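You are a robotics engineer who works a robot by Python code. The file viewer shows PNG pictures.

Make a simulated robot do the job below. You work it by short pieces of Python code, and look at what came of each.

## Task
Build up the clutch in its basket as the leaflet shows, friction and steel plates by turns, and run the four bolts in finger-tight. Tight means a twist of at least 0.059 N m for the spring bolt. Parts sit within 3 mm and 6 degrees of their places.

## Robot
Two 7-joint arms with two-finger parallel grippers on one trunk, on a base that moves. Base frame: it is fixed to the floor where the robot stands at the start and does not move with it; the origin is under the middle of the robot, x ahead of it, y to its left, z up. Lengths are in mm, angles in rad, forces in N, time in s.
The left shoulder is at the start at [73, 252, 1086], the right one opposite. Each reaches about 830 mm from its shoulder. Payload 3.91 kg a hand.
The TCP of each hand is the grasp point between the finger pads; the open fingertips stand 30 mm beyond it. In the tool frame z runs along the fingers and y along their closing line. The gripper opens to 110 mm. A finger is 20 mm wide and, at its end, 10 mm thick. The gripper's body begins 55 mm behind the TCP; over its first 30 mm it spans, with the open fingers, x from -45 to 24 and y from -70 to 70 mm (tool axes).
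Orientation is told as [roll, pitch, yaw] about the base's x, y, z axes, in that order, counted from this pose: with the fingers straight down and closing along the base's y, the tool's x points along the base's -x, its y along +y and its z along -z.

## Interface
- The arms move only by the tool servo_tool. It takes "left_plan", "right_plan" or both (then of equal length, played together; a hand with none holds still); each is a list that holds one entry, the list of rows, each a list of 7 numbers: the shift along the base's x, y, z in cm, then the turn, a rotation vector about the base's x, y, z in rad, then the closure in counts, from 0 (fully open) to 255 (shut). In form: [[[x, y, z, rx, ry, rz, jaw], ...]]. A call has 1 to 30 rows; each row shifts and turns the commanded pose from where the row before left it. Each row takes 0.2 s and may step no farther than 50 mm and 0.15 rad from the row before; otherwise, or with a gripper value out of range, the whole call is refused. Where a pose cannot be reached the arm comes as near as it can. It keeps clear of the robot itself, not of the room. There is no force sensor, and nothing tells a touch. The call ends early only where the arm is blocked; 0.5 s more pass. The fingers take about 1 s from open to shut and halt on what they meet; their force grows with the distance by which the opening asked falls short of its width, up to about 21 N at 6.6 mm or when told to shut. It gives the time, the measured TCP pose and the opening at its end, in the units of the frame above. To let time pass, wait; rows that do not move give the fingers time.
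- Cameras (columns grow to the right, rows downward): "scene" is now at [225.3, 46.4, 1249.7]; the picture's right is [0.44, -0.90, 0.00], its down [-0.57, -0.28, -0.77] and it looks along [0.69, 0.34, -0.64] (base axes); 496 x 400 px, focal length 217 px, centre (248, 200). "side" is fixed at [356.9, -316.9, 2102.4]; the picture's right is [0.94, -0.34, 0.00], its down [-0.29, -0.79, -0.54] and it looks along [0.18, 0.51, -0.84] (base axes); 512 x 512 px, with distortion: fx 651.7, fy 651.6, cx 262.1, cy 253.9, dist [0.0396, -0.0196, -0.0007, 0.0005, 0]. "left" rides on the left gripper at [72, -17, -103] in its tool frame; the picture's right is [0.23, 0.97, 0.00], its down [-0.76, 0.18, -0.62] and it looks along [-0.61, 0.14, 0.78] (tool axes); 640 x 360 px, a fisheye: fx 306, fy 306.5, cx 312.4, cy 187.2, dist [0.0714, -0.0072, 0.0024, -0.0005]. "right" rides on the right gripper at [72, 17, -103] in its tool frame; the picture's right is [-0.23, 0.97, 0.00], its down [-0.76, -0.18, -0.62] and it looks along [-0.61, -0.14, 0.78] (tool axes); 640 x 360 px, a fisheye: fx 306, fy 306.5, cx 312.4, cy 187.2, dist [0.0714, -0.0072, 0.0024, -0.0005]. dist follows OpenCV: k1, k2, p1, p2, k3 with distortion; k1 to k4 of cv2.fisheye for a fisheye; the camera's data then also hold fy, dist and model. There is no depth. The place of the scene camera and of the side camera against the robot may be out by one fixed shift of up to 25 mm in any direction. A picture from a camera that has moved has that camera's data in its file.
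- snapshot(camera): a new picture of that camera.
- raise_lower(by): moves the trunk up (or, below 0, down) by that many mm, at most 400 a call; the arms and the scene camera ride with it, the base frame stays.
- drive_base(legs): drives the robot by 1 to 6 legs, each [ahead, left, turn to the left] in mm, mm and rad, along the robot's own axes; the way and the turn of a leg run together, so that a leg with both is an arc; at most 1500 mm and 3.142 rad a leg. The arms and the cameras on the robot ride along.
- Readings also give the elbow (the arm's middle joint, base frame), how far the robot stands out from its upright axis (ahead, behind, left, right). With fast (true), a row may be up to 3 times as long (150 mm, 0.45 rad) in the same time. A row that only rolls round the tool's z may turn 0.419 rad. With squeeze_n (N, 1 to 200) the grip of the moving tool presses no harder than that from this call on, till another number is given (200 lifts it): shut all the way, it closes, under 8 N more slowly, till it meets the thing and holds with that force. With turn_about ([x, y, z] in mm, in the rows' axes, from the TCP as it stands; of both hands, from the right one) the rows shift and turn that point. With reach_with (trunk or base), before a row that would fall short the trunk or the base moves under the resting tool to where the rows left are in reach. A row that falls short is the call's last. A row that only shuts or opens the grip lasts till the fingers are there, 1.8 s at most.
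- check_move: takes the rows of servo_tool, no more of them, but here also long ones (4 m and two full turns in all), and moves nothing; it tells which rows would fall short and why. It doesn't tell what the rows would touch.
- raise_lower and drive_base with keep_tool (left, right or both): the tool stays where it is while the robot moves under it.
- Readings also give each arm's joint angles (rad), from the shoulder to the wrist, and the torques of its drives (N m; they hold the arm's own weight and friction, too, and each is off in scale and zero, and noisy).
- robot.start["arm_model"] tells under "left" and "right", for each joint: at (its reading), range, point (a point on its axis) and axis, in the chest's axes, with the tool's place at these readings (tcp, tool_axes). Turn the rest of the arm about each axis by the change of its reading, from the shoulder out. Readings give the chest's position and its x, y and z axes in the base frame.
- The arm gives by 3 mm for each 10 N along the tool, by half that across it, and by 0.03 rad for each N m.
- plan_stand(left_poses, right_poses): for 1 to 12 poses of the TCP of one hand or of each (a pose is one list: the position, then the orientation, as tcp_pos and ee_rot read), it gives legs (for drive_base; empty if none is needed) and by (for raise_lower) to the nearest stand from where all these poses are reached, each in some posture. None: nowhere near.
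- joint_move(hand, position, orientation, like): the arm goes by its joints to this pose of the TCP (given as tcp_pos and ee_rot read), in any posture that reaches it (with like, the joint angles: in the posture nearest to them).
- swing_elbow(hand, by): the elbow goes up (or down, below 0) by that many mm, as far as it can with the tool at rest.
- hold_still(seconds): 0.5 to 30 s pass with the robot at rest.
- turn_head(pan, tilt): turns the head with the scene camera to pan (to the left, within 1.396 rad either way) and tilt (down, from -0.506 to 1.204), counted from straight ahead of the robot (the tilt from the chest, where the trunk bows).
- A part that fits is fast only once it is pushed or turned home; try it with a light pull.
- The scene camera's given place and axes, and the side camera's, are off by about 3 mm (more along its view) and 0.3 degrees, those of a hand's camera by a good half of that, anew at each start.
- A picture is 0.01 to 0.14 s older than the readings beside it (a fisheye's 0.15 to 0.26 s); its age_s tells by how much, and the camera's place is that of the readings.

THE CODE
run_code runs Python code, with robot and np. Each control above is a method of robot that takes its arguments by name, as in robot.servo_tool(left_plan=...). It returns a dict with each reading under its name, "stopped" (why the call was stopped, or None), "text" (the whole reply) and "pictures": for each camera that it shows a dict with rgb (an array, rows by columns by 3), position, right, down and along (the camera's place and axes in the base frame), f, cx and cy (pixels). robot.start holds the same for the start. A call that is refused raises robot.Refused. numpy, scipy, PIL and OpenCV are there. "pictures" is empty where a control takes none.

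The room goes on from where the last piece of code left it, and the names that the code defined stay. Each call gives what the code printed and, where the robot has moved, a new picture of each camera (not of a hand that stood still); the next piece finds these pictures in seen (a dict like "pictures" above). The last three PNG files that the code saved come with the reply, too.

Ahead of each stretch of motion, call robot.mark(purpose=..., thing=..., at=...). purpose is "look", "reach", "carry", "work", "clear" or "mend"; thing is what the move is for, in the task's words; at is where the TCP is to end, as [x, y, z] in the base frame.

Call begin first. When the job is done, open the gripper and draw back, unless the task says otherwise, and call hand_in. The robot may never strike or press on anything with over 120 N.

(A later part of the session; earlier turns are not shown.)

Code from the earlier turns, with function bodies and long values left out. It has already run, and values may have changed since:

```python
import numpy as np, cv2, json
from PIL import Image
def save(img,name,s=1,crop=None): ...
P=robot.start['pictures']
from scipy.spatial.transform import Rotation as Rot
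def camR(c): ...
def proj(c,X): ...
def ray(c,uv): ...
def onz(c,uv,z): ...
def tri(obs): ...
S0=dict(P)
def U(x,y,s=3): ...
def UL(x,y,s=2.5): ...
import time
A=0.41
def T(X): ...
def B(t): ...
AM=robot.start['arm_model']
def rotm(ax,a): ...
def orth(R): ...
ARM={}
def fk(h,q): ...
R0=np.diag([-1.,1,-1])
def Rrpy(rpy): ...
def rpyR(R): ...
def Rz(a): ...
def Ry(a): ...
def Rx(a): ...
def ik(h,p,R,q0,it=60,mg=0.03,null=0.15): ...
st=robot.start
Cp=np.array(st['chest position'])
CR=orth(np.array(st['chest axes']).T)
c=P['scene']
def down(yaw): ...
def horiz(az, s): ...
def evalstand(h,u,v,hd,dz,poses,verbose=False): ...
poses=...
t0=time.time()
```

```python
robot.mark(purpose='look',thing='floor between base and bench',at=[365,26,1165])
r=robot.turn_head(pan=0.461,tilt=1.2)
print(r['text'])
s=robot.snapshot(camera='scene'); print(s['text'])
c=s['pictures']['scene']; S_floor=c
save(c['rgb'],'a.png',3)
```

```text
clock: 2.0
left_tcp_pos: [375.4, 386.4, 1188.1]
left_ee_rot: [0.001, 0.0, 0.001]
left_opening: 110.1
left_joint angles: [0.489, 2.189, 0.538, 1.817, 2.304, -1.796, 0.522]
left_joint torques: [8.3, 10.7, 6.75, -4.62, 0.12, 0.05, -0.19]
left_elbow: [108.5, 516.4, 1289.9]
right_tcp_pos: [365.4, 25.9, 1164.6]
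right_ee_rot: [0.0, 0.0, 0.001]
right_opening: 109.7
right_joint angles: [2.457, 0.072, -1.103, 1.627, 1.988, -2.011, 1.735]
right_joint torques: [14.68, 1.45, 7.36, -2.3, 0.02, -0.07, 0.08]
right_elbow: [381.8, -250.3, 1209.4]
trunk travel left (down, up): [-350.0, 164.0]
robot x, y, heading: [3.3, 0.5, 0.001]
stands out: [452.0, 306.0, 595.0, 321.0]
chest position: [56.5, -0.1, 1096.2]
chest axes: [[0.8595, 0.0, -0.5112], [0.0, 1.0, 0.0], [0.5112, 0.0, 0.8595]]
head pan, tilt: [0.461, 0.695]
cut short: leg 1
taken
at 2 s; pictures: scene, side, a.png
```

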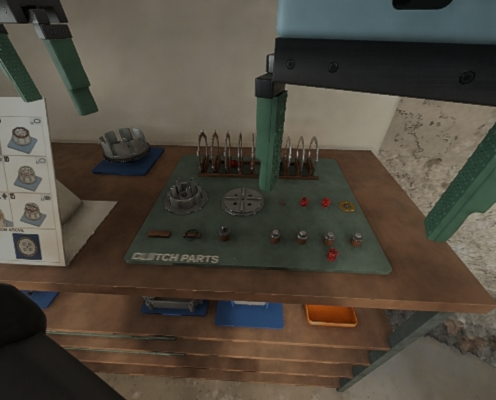

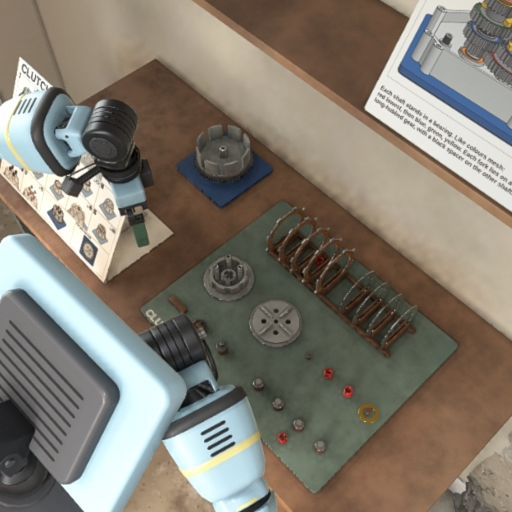

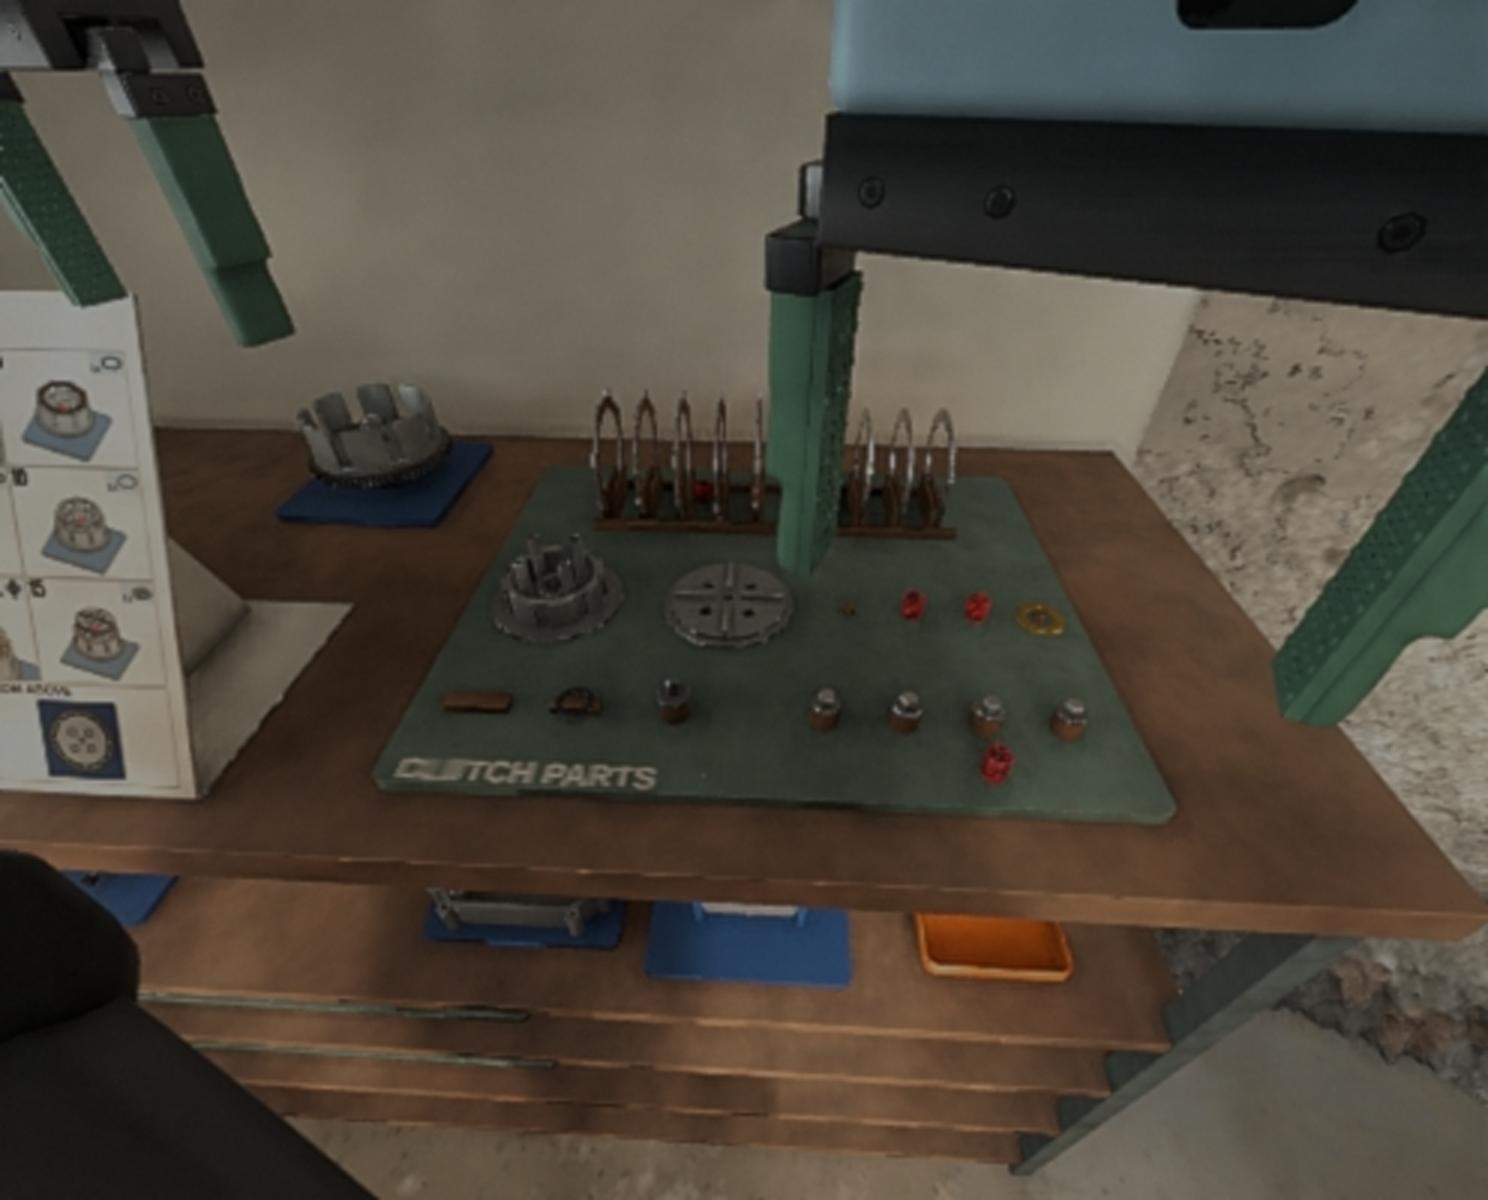

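```python
from scipy.spatial.transform import Slerp
RA=Rz(A)
last=r
LOG=[]
JAW={'left':0,'right':0}
def cnt(w): return float(np.clip(255*(1-w/110.),0,255))
def pose(h,rd=None):
    rd=rd or last
    return T(np.array(rd[h+'_tcp_pos'])),RA.T@Rrpy(rd[h+'_ee_rot'])
def mkrows(p0,R0_,j0,wps,v=40,w=0.12,ease=True,blend=0):
    # wps: list of (p,R,jaw) table frame ; returns rows (base axes) and the poses
    Ps=[np.array(p0,float)];Rs=[R0_];Js=[j0]
    for wp in wps:
        Ps.append(np.array(wp[0],float) if wp[0] is not None else Ps[-1]); Rs.append(wp[1] if len(wp)>1 and wp[1] is not None else Rs[-1]); Js.append(wp[2] if len(wp)>2 and wp[2] is not None else Js[-1])
    L=[0]
    for i in range(1,len(Ps)):
        vv=wps[i-1][3] if len(wps[i-1])>3 else v
        L.append(L[-1]+max(np.linalg.norm(Ps[i]-Ps[i-1])/vv,np.linalg.norm(Rot.from_matrix(Rs[i]@Rs[i-1].T).as_rotvec())/w,1e-3))
    L=np.array(L); tot=L[-1]
    if ease and tot>2.0:
        n=int(np.ceil(tot+1.0)); ww=np.ones(n); ww[0]=0.55; ww[-1]=0.45; s=np.cumsum(ww)/ww.sum()*tot
    else:
        n=int(np.ceil(tot-1e-6)); n=max(n,1); s=np.arange(1,n+1)/n*tot
    s=np.minimum(s,tot)
    sl=Slerp(L,Rot.from_matrix(np.array(Rs))); Pa=np.array(Ps)
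    rows=[];out=[];pp=Ps[0];RR=Rs[0]
    for x in s:
        p=np.array([np.interp(x,L,Pa[:,k]) for k in range(3)]); R=sl(x).as_matrix(); j=np.interp(x,L,Js)
        rows.append([float(a) for a in np.r_[RA@(p-pp)/10,RA@Rot.from_matrix(R@RR.T).as_rotvec(),j]]); out.append((p,R)); pp=p;RR=R
    return rows,out
def brief(rd,h):
    p,R=pose(h,rd)
    print(h,'t',rd['clock'],'T',p.round(1),'rpy',np.round(rpyR(R),3).tolist(),'open',rd[h+'_opening'],'q',np.array(rd[h+'_joint angles']),'elb',T(np.array(rd[h+'_elbow'])).round(),'stop',rd['stopped'],{k:v for k,v in rd.items() if k not in robot.start and k!='text'})
def run(h,rows,**kw):
    global last
    for i in range(0,len(rows),30):
        rd=robot.servo_tool(**{h+'_plan':[rows[i:i+30]]},**kw); last=rd; JAW[h]=rows[min(i+29,len(rows)-1)][6]
        if rd['stopped'] or any(k not in robot.start for k in rd): break
    brief(last,h); return last
def go(h,wps,v=40,w=0.12,check=False,**kw):
    p,R=pose(h); rows,out=mkrows(p,R,JAW[h],wps,v,w)
    if check:
        print(len(rows),robot.check_move(**{h+'_plan':[rows[:30]]})['text']); return
    return run(h,rows,**kw)
def mark(purpose,thing,at): robot.mark(purpose=purpose,thing=thing,at=[float(x) for x in B(np.array(at,float)).round(1)])
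def Tcam(c):
    c=dict(c)
    for k in ('position','right','down','along'): c[k]=T(np.array(c[k],float))
    return c
def snap(name):
    return Tcam(robot.snapshot(camera=name)['pictures'][name])
tg=(540,-230,1080)
go('right',[(tg,down(0))],check=True)
mark('reach','clutch parts',tg)
go('right',[(tg,down(0))])
robot.mark(purpose='look',thing='floor between base and bench',at=[float(x) for x in B(np.array(tg,float))])
r=robot.turn_head(pan=0.461,tilt=1.2); last=r
print(r['text'])
c=snap('scene'); S_floor=c
save(c['rgb'],'a.png',3)
R1=snap('right'); save(R1['rgb'][::-1,::-1].copy(),'b.png',2.5)
```

```text
7 every row is in reach
right t 3.9 T [ 538.  -230.  1079.6] rpy [-0.0, -0.002, -0.002] open 109.7 q [ 2.44  0.   -1.54  0.92  1.81 -1.79  0.54] elb [ 267. -360. 1193.] stop None {"right joints allow a turn about the tool's z of": [2.443, -3.491]}
clock: 5.2
left_tcp_pos: [375.4, 386.4, 1188.1]
left_ee_rot: [0.001, 0.0, 0.001]
left_opening: 110.1
left_joint angles: [0.489, 2.187, 0.536, 1.817, 2.304, -1.794, 0.522]
left_joint torques: [7.8, 11.01, 6.9, -4.05, 0.18, 0.12, -0.16]
left_elbow: [108.5, 516.4, 1289.9]
right_tcp_pos: [585.1, 3.7, 1079.8]
right_ee_rot: [0.0, -0.004, 0.408]
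right_opening: 109.7
right_joint angles: [2.435, 0.002, -1.536, 0.922, 1.813, -1.791, 0.546]
right_joint torques: [19.68, 1.97, 6.13, -1.59, 0.04, -0.1, 0.04]
right_elbow: [388.3, -224.2, 1193.0]
trunk travel left (down, up): [-350.0, 164.0]
robot x, y, heading: [3.3, 0.5, 0.001]
stands out: [636.0, 306.0, 595.0, 307.0]
chest position: [56.5, -0.1, 1096.3]
chest axes: [[0.8596, 0.0, -0.511], [0.0, 1.0, 0.0], [0.511, 0.0, 0.8596]]
head pan, tilt: [0.461, 1.201]
at 5 s; pictures: scene, right, side, a.png, b.png
```

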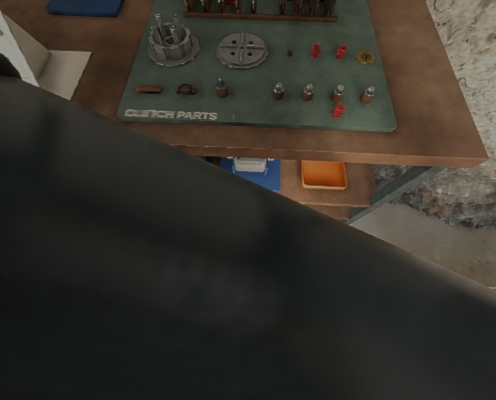

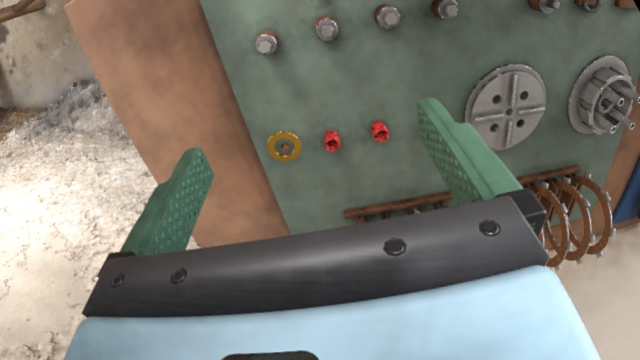

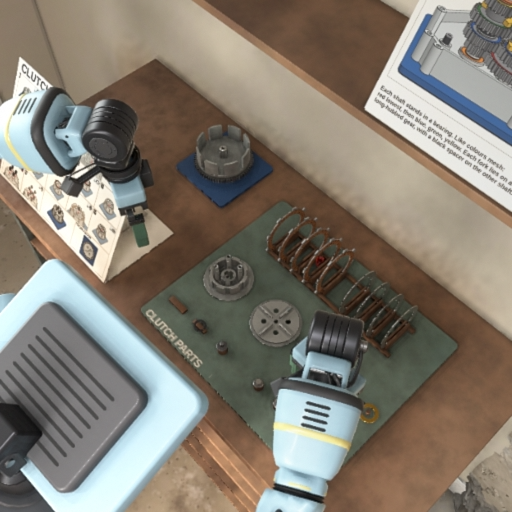

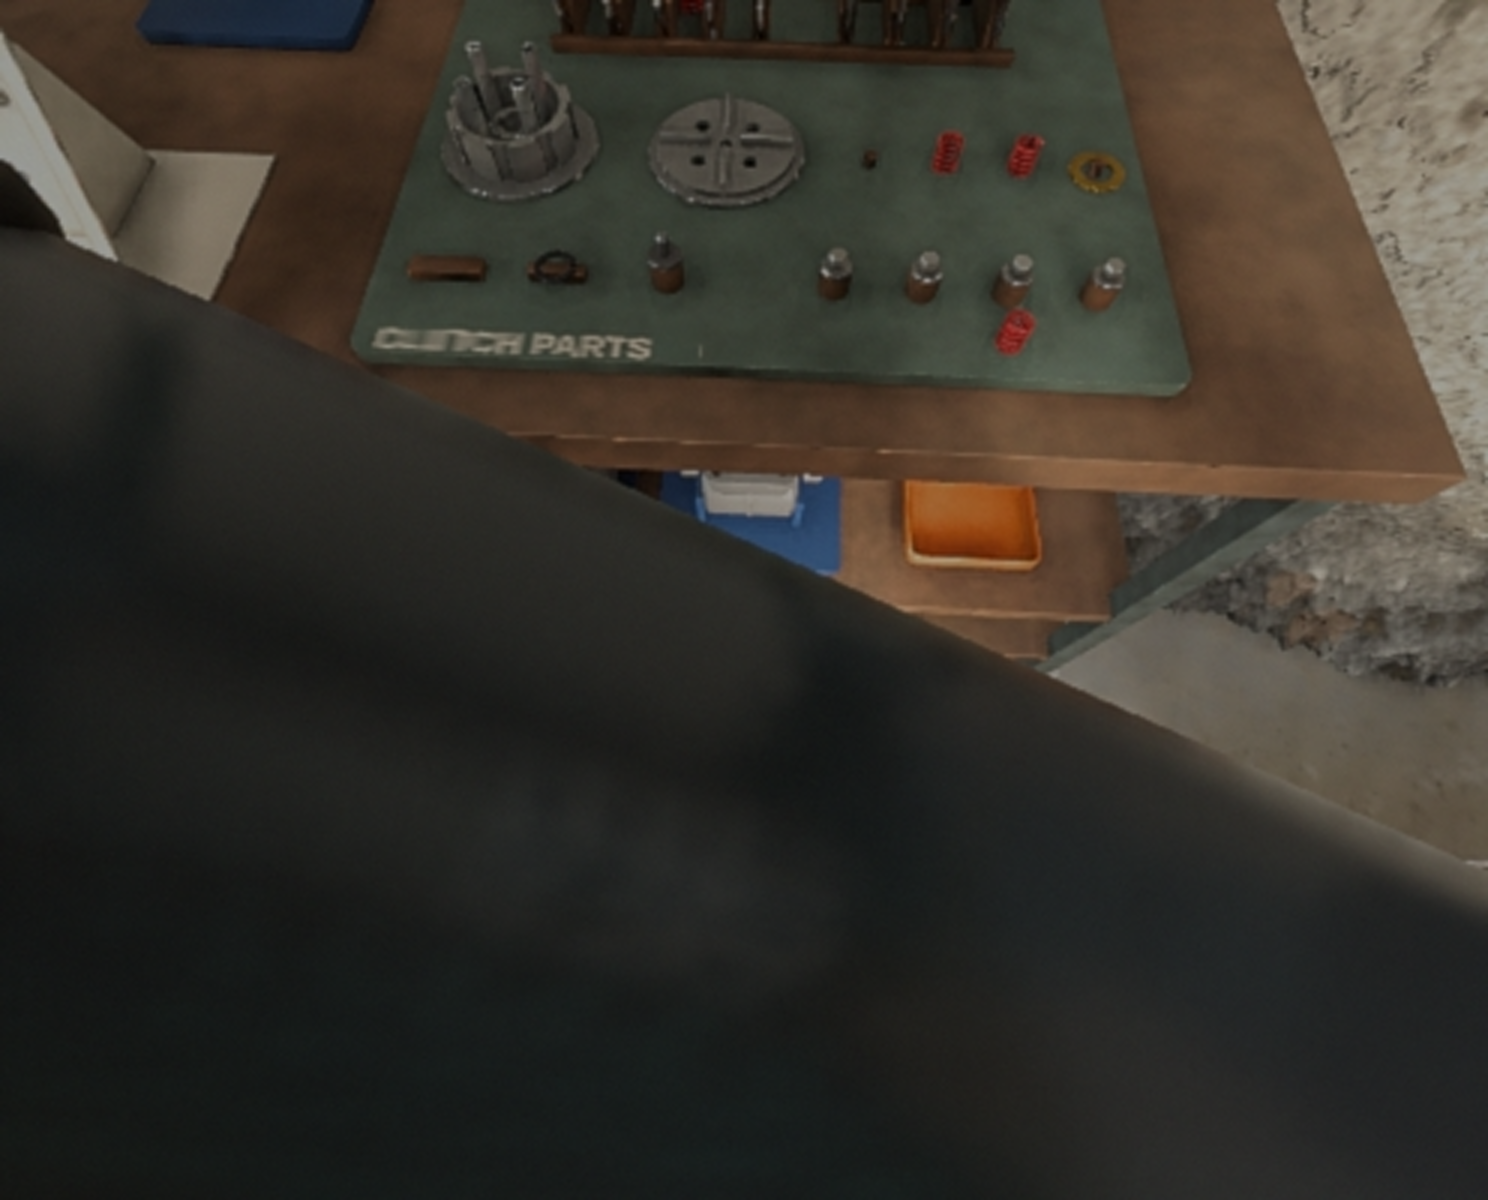

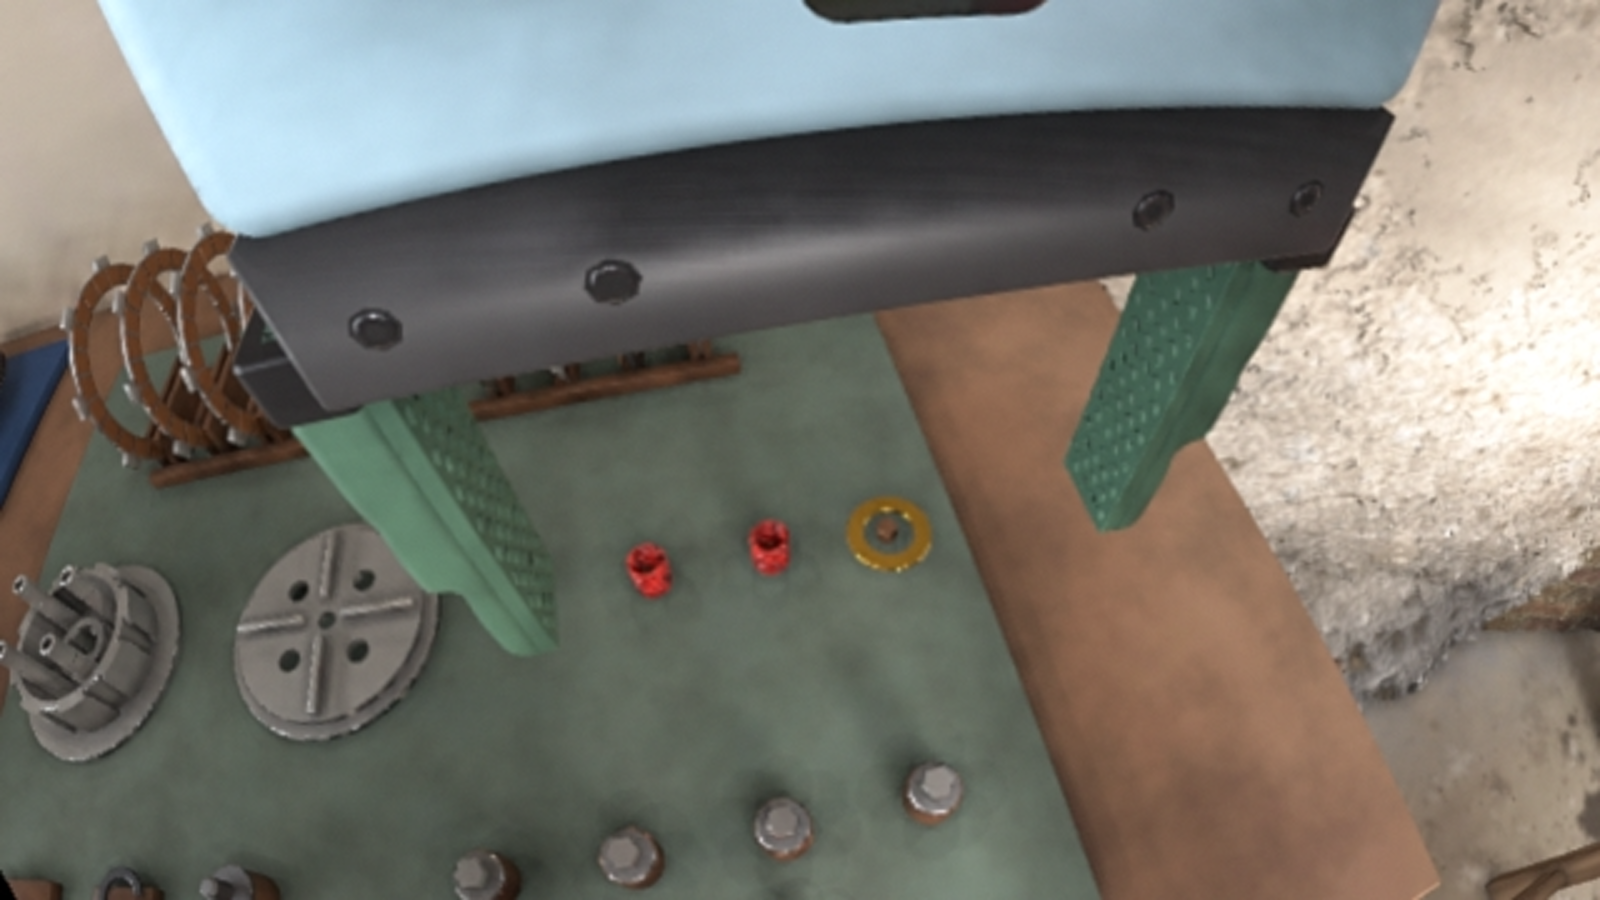

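```python
KNOWN=set(robot.start)|{"right joints allow a turn about the tool's z of","left joints allow a turn about the tool's z of"}
def brief(rd,h):
    p,R=pose(h,rd)
    print(h,'t',rd['clock'],'T',p.round(1),'rpy',np.round(rpyR(R),3).tolist(),'open',rd[h+'_opening'],'q',np.array(rd[h+'_joint angles']),'elb',T(np.array(rd[h+'_elbow'])).round(),'stop',rd['stopped'],{k:v for k,v in rd.items() if k not in KNOWN})
def run(h,rows,**kw):
    global last
    for i in range(0,len(rows),30):
        rd=robot.servo_tool(**{h+'_plan':[rows[i:i+30]]},**kw); last=rd; JAW[h]=rows[min(i+29,len(rows)-1)][6]
        if rd['stopped'] or any(k not in KNOWN for k in rd): break
    brief(last,h); return last
robot.mark(purpose='look',thing='leaflet',at=[375,386,1188])
r=robot.turn_head(pan=1.39,tilt=0.55); last=r
print(r['head pan, tilt'],r.get('cut short'))
c=snap('scene'); S_leaf=c; print(c['position'])
save(c['rgb'],'a.png',3)
```

```text
[1.388, 0.552] None
[ 182.93   39.56 1265.4 ]
at 7 s; pictures: scene, side, a.png
```

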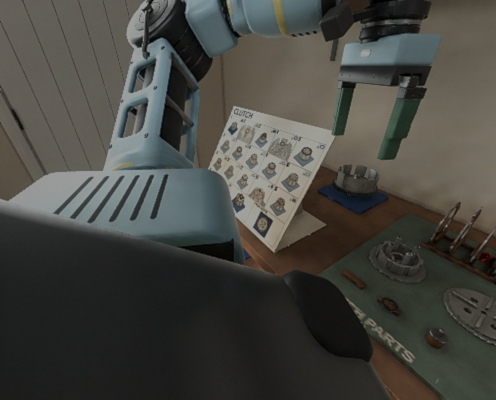

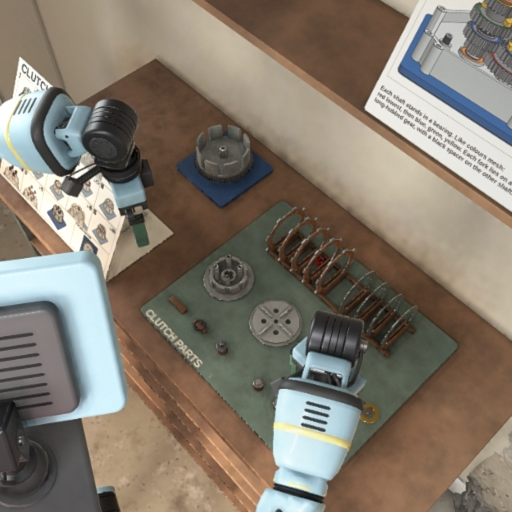

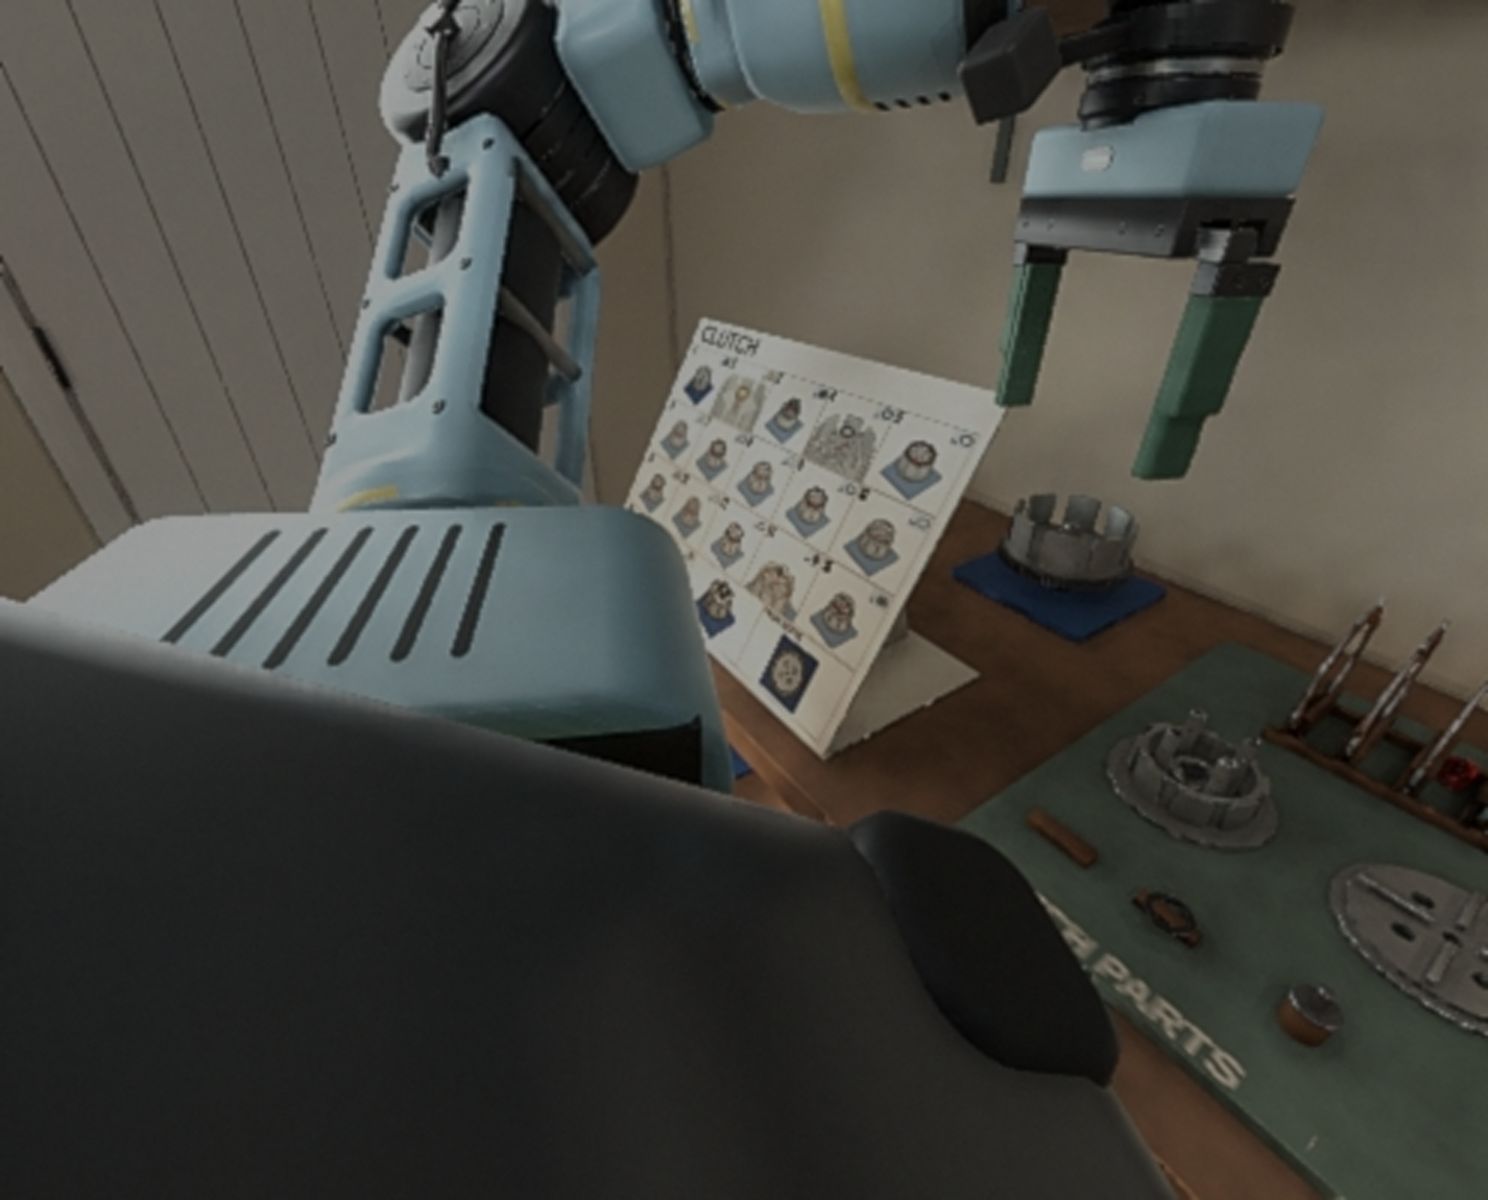

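```python
S0T={k:Tcam(v) for k,v in S0.items()}
TL=tri([(S_leaf,U(702,318)),(S0T['side'],U(60,172))]); BR=tri([(S_leaf,U(825,757)),(S0T['side'],U(312,845))]); TR=tri([(S_leaf,U(1015,400)),(S0T['scene'],U(133,293)),(S0T['left'],UL(410,372))])
print(TL,BR,TR)
# camera in tool frame
CT={}
for h in ('left','right'):
    c=S0T[h]; p,R=pose(h,robot.start); CT[h]=(R.T@(c['position']-p),R.T@camR(c).T); print(CT[h])
def camfrom(h,p,R):
    c=dict(S0T[h]); c['position']=p+R@CT[h][0]; M=R@CT[h][1]; c['right'],c['down'],c['along']=M[:,0],M[:,1],M[:,2]; return c
for pitch,yaw,tg in [(-0.7,0,(400,540,1110)),(-0.7,0.2,(410,520,1100)),(-0.6,0.1,(420,530,1105))]:
    R=Rz(yaw)@Ry(pitch)@R0
    c=camfrom('left',np.array(tg,float),R)
    print(proj(c,[[570,700,1130],[570,320,1130],[440,700,900],[440,320,900],[505,520,1015]]).round())
    go('left',[((430,300,1190),None),(tg,R)],check=True)
```

```text
(array([ 588.4 ,  728.05, 1151.89]), [array([0., 0.]), array([-0.1, -0. ])]) (array([439.83, 310.47, 897.5 ]), [array([-0.3, -0.3]), array([0.3, 0.3])]) (array([ 578.07,  301.71, 1151.88]), [array([0.8, 0.4]), array([-3. ,  1.3]), array([-1.7,  4.5])])
(array([  72.52,  -17.32, -102.82]), array([[ 0.23, -0.76, -0.61],
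       [ 0.97,  0.18,  0.14],
       [ 0.  , -0.62,  0.78]]))
(array([  72.18,   16.07, -104.3 ]), array([[-0.23, -0.76, -0.61],
       [ 0.97, -0.18, -0.14],
       [ 0.  , -0.62,  0.78]]))
[[429. 255.]
 [ 69. 192.]
 [502.   4.]
 [100. -83.]
 [284.  87.]]
11 every row is in reach
[[ 405.  262.]
 [  28.  191.]
 [ 496.   30.]
 [  94. -127.]
 [ 285.   91.]]
12 every row is in reach
[[425. 275.]
 [ 35. 202.]
 [499.  24.]
 [ 98. -98.]
 [285.  95.]]
11 every row is in reach
at 7 s; pictures: scene, side
```

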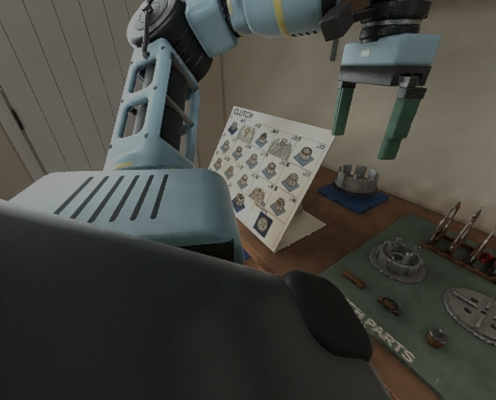

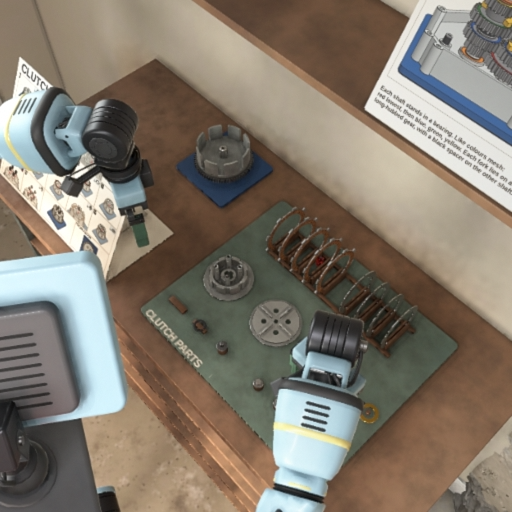

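```python
tg=(405,545,1090); R=Ry(-0.68)@R0
mark('look','leaflet',tg)
go('left',[((435,300,1185),Rz(-0.25)@Ry(-0.2)@R0),(tg,R)])
L1=snap('left')
def warp(c,o,e1,e2,w,h,s):
    xs,ys=np.meshgrid(np.arange(int(w*s))/s,np.arange(int(h*s))/s)
    X=np.array(o,float)+xs.reshape(-1,1)*np.array(e1)+ys.reshape(-1,1)*np.array(e2)
    uv=proj(c,X).astype(np.float32)
    return cv2.remap(c['rgb'],uv[:,0].reshape(xs.shape),uv[:,1].reshape(xs.shape),cv2.INTER_CUBIC)
e2=np.array([440-584,0,897-1152.]); e2/=np.linalg.norm(e2)
save(warp(L1,(584,740,1152),(0,-1,0),e2,440,300,3.6),'a.png')
```

```text
left t 9.8 T [ 402.8  543.9 1089.6] rpy [0.0, -0.683, -0.002] open 110.1 q [ 2.35  2.44 -1.06  2.02  1.71 -1.56 -0.02] elb [  47.  509. 1041.] stop None {}
at 10 s; pictures: scene, left, side, a.png
```

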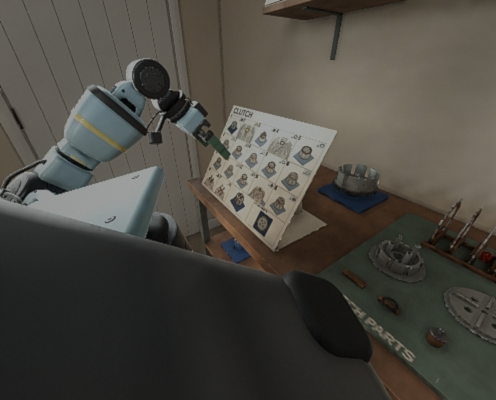

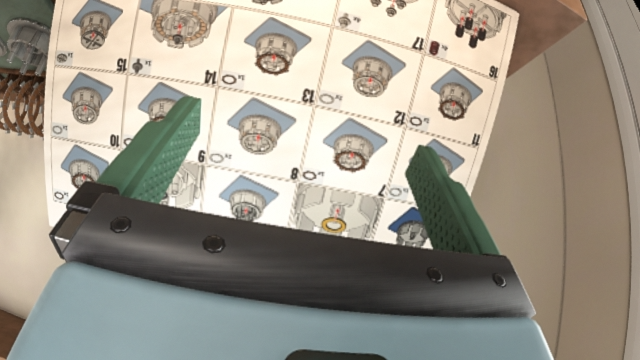

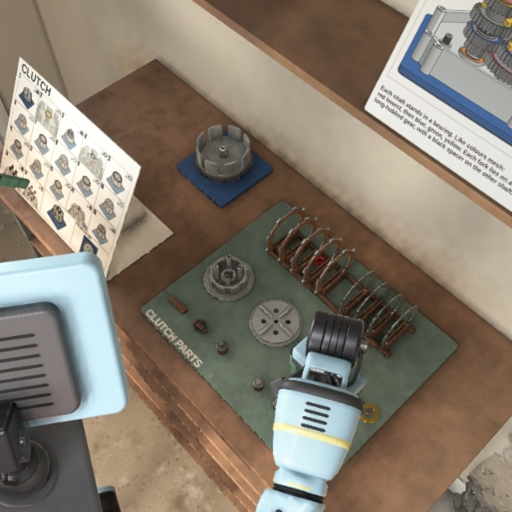

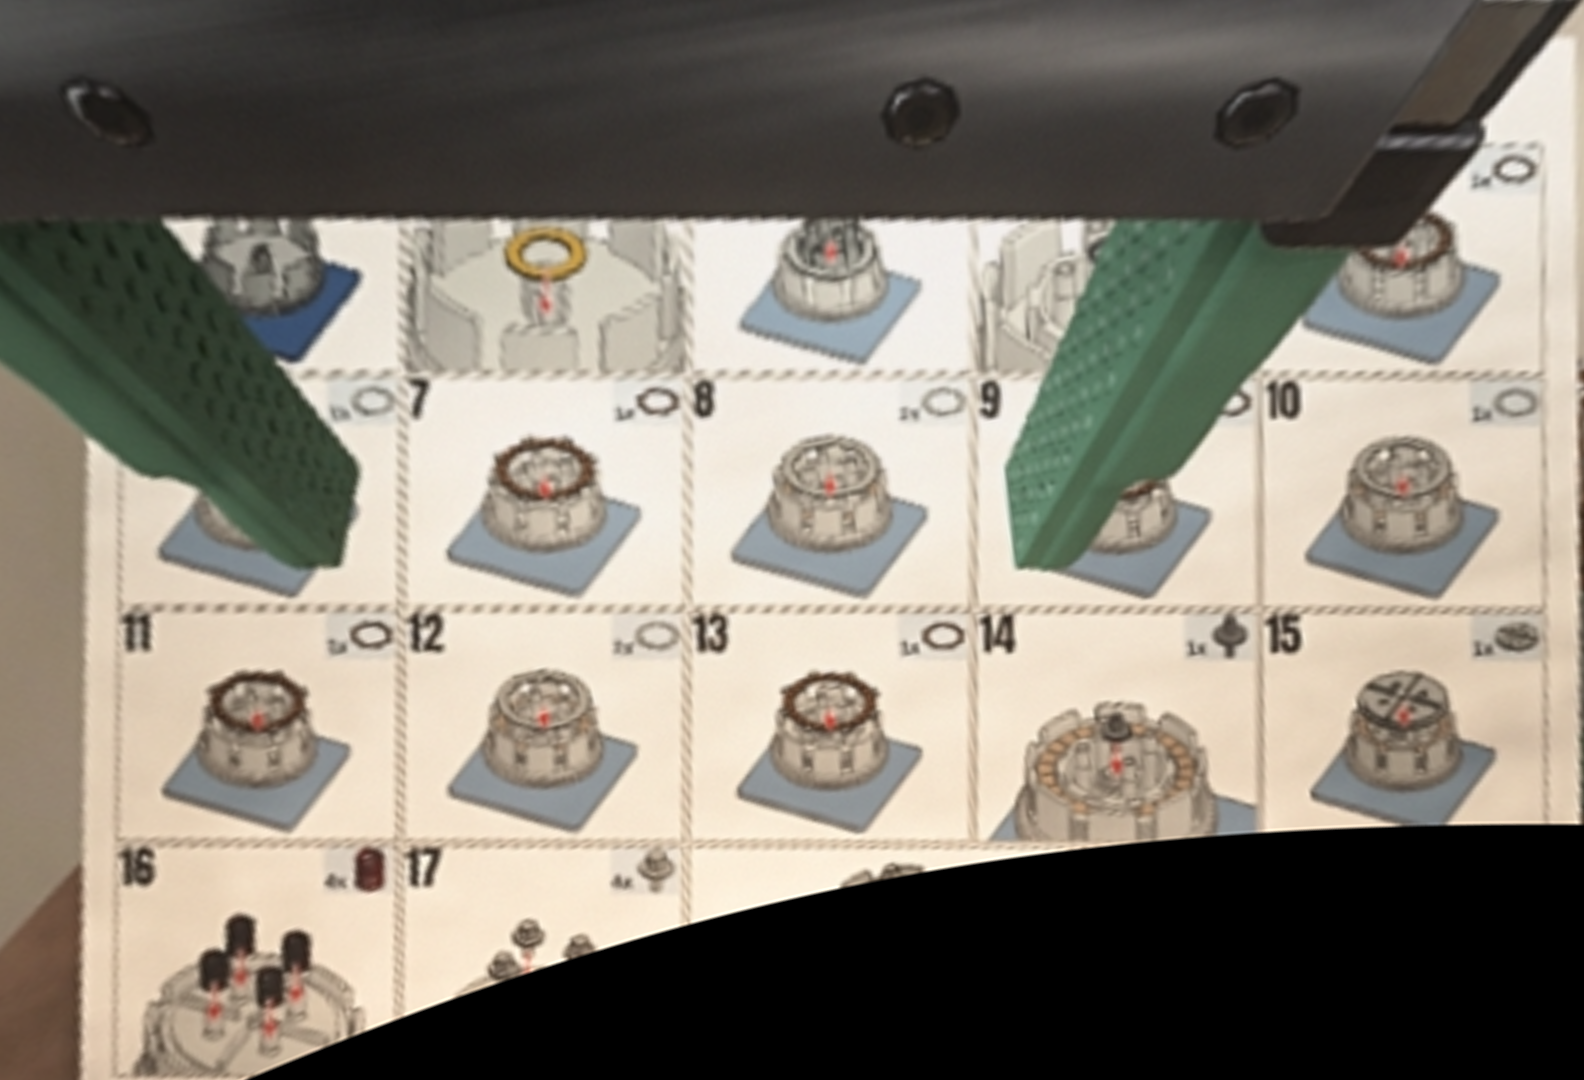

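```python
def crop(c,center,half=40,s=10,pts=None,curves=None,grid=True,gain=1.0):
    cx,cy=int(round(center[0])),int(round(center[1])); hx,hy=(half,half) if np.isscalar(half) else half
    x0,y0=cx-hx,cy-hy
    M=np.array([[s,0,-x0*s+(s-1)/2],[0,s,-y0*s+(s-1)/2]],float)
    im=cv2.warpAffine(c['rgb'],M,(2*hx*s,2*hy*s),flags=cv2.INTER_CUBIC)
    if gain!=1: im=np.clip(im.astype(float)*gain,0,255).astype(np.uint8)
    f=lambda uv: (np.atleast_2d(uv)-[x0,y0])*s+(s-1)/2
    if grid:
        st_=10 if s>=5 else 20
        for x in range((x0//st_+1)*st_,x0+2*hx,st_):
            X=int(f([x,0])[0,0]); cv2.line(im,(X,0),(X,8),(255,255,0),1); cv2.putText(im,str(x),(X-12,20),0,0.38,(255,255,0),1)
        for y in range((y0//st_+1)*st_,y0+2*hy,st_):
            Y=int(f([0,y])[0,1]); cv2.line(im,(0,Y),(8,Y),(255,255,0),1); cv2.putText(im,str(y),(10,Y+4),0,0.38,(255,255,0),1)
    cols=[(0,255,255),(255,0,255),(0,255,0),(255,255,0),(255,128,0),(80,120,255)]
    for i,cv in enumerate(curves or []):
        q=f(proj(c,cv)); cv2.polylines(im,[np.round(q*16).astype(np.int32)],False,cols[i%6],1,cv2.LINE_AA,4)
    if pts is not None:
        for q in f(proj(c,pts)): cv2.drawMarker(im,(int(round(q[0])),int(round(q[1]))),(255,0,255),cv2.MARKER_CROSS,9,1)
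    return im
def circ(cn,r,n=72,e1=(1,0,0),e2=(0,1,0)):
    a=np.linspace(0,2*np.pi,n+1); return np.array(cn,float)+r*(np.cos(a)[:,None]*np.array(e1)+np.sin(a)[:,None]*np.array(e2))
def tile(ims,name,ncol=None):
    ncol=ncol or len(ims); h=max(i.shape[0] for i in ims); w=max(i.shape[1] for i in ims); nr=(len(ims)+ncol-1)//ncol
    o=np.zeros((nr*h,ncol*w,3),np.uint8)
    for k,i in enumerate(ims): o[(k//ncol)*h:(k//ncol)*h+i.shape[0],(k%ncol)*w:(k%ncol)*w+i.shape[1]]=i
    Image.fromarray(o).save(name)
def at(c,X): return proj(c,X)[0]
def blob(c,uv,half,fn):
    x,y=int(round(uv[0])),int(round(uv[1])); im=c['rgb'][max(y-half,0):y+half+1,max(x-half,0):x+half+1].astype(float); w=np.clip(fn(im),0,None)
    ys,xs=np.mgrid[max(y-half,0):max(y-half,0)+im.shape[0],max(x-half,0):max(x-half,0)+im.shape[1]]
    return np.array([(w*xs).sum(),(w*ys).sum()])/w.sum()
S2=snap('side')
cams=[S0T['right'],R1,S0T['left'],S0T['scene'],S_floor,S2]
tile([crop(c,at(c,(632,-13,915)),40,6) for c in cams],'a.png',3)
tile([crop(c,at(c,(625,-245,905)),40,6) for c in cams],'b.png',3)
print('bracket',[ (lambda d,o:o+d*(955-o[0])/d[0])(ray(S_leaf,uv)[0],S_leaf['position']) for uv in [(333,59),(340,14),(222,70)]])
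```

```text
bracket [array([ 955.  ,  639.12, 1288.42]), array([ 955.  ,  642.06, 1412.97]), array([ 955.  , 1484.38, 1246.35])]
at 10 s; pictures: a.png, b.png
```

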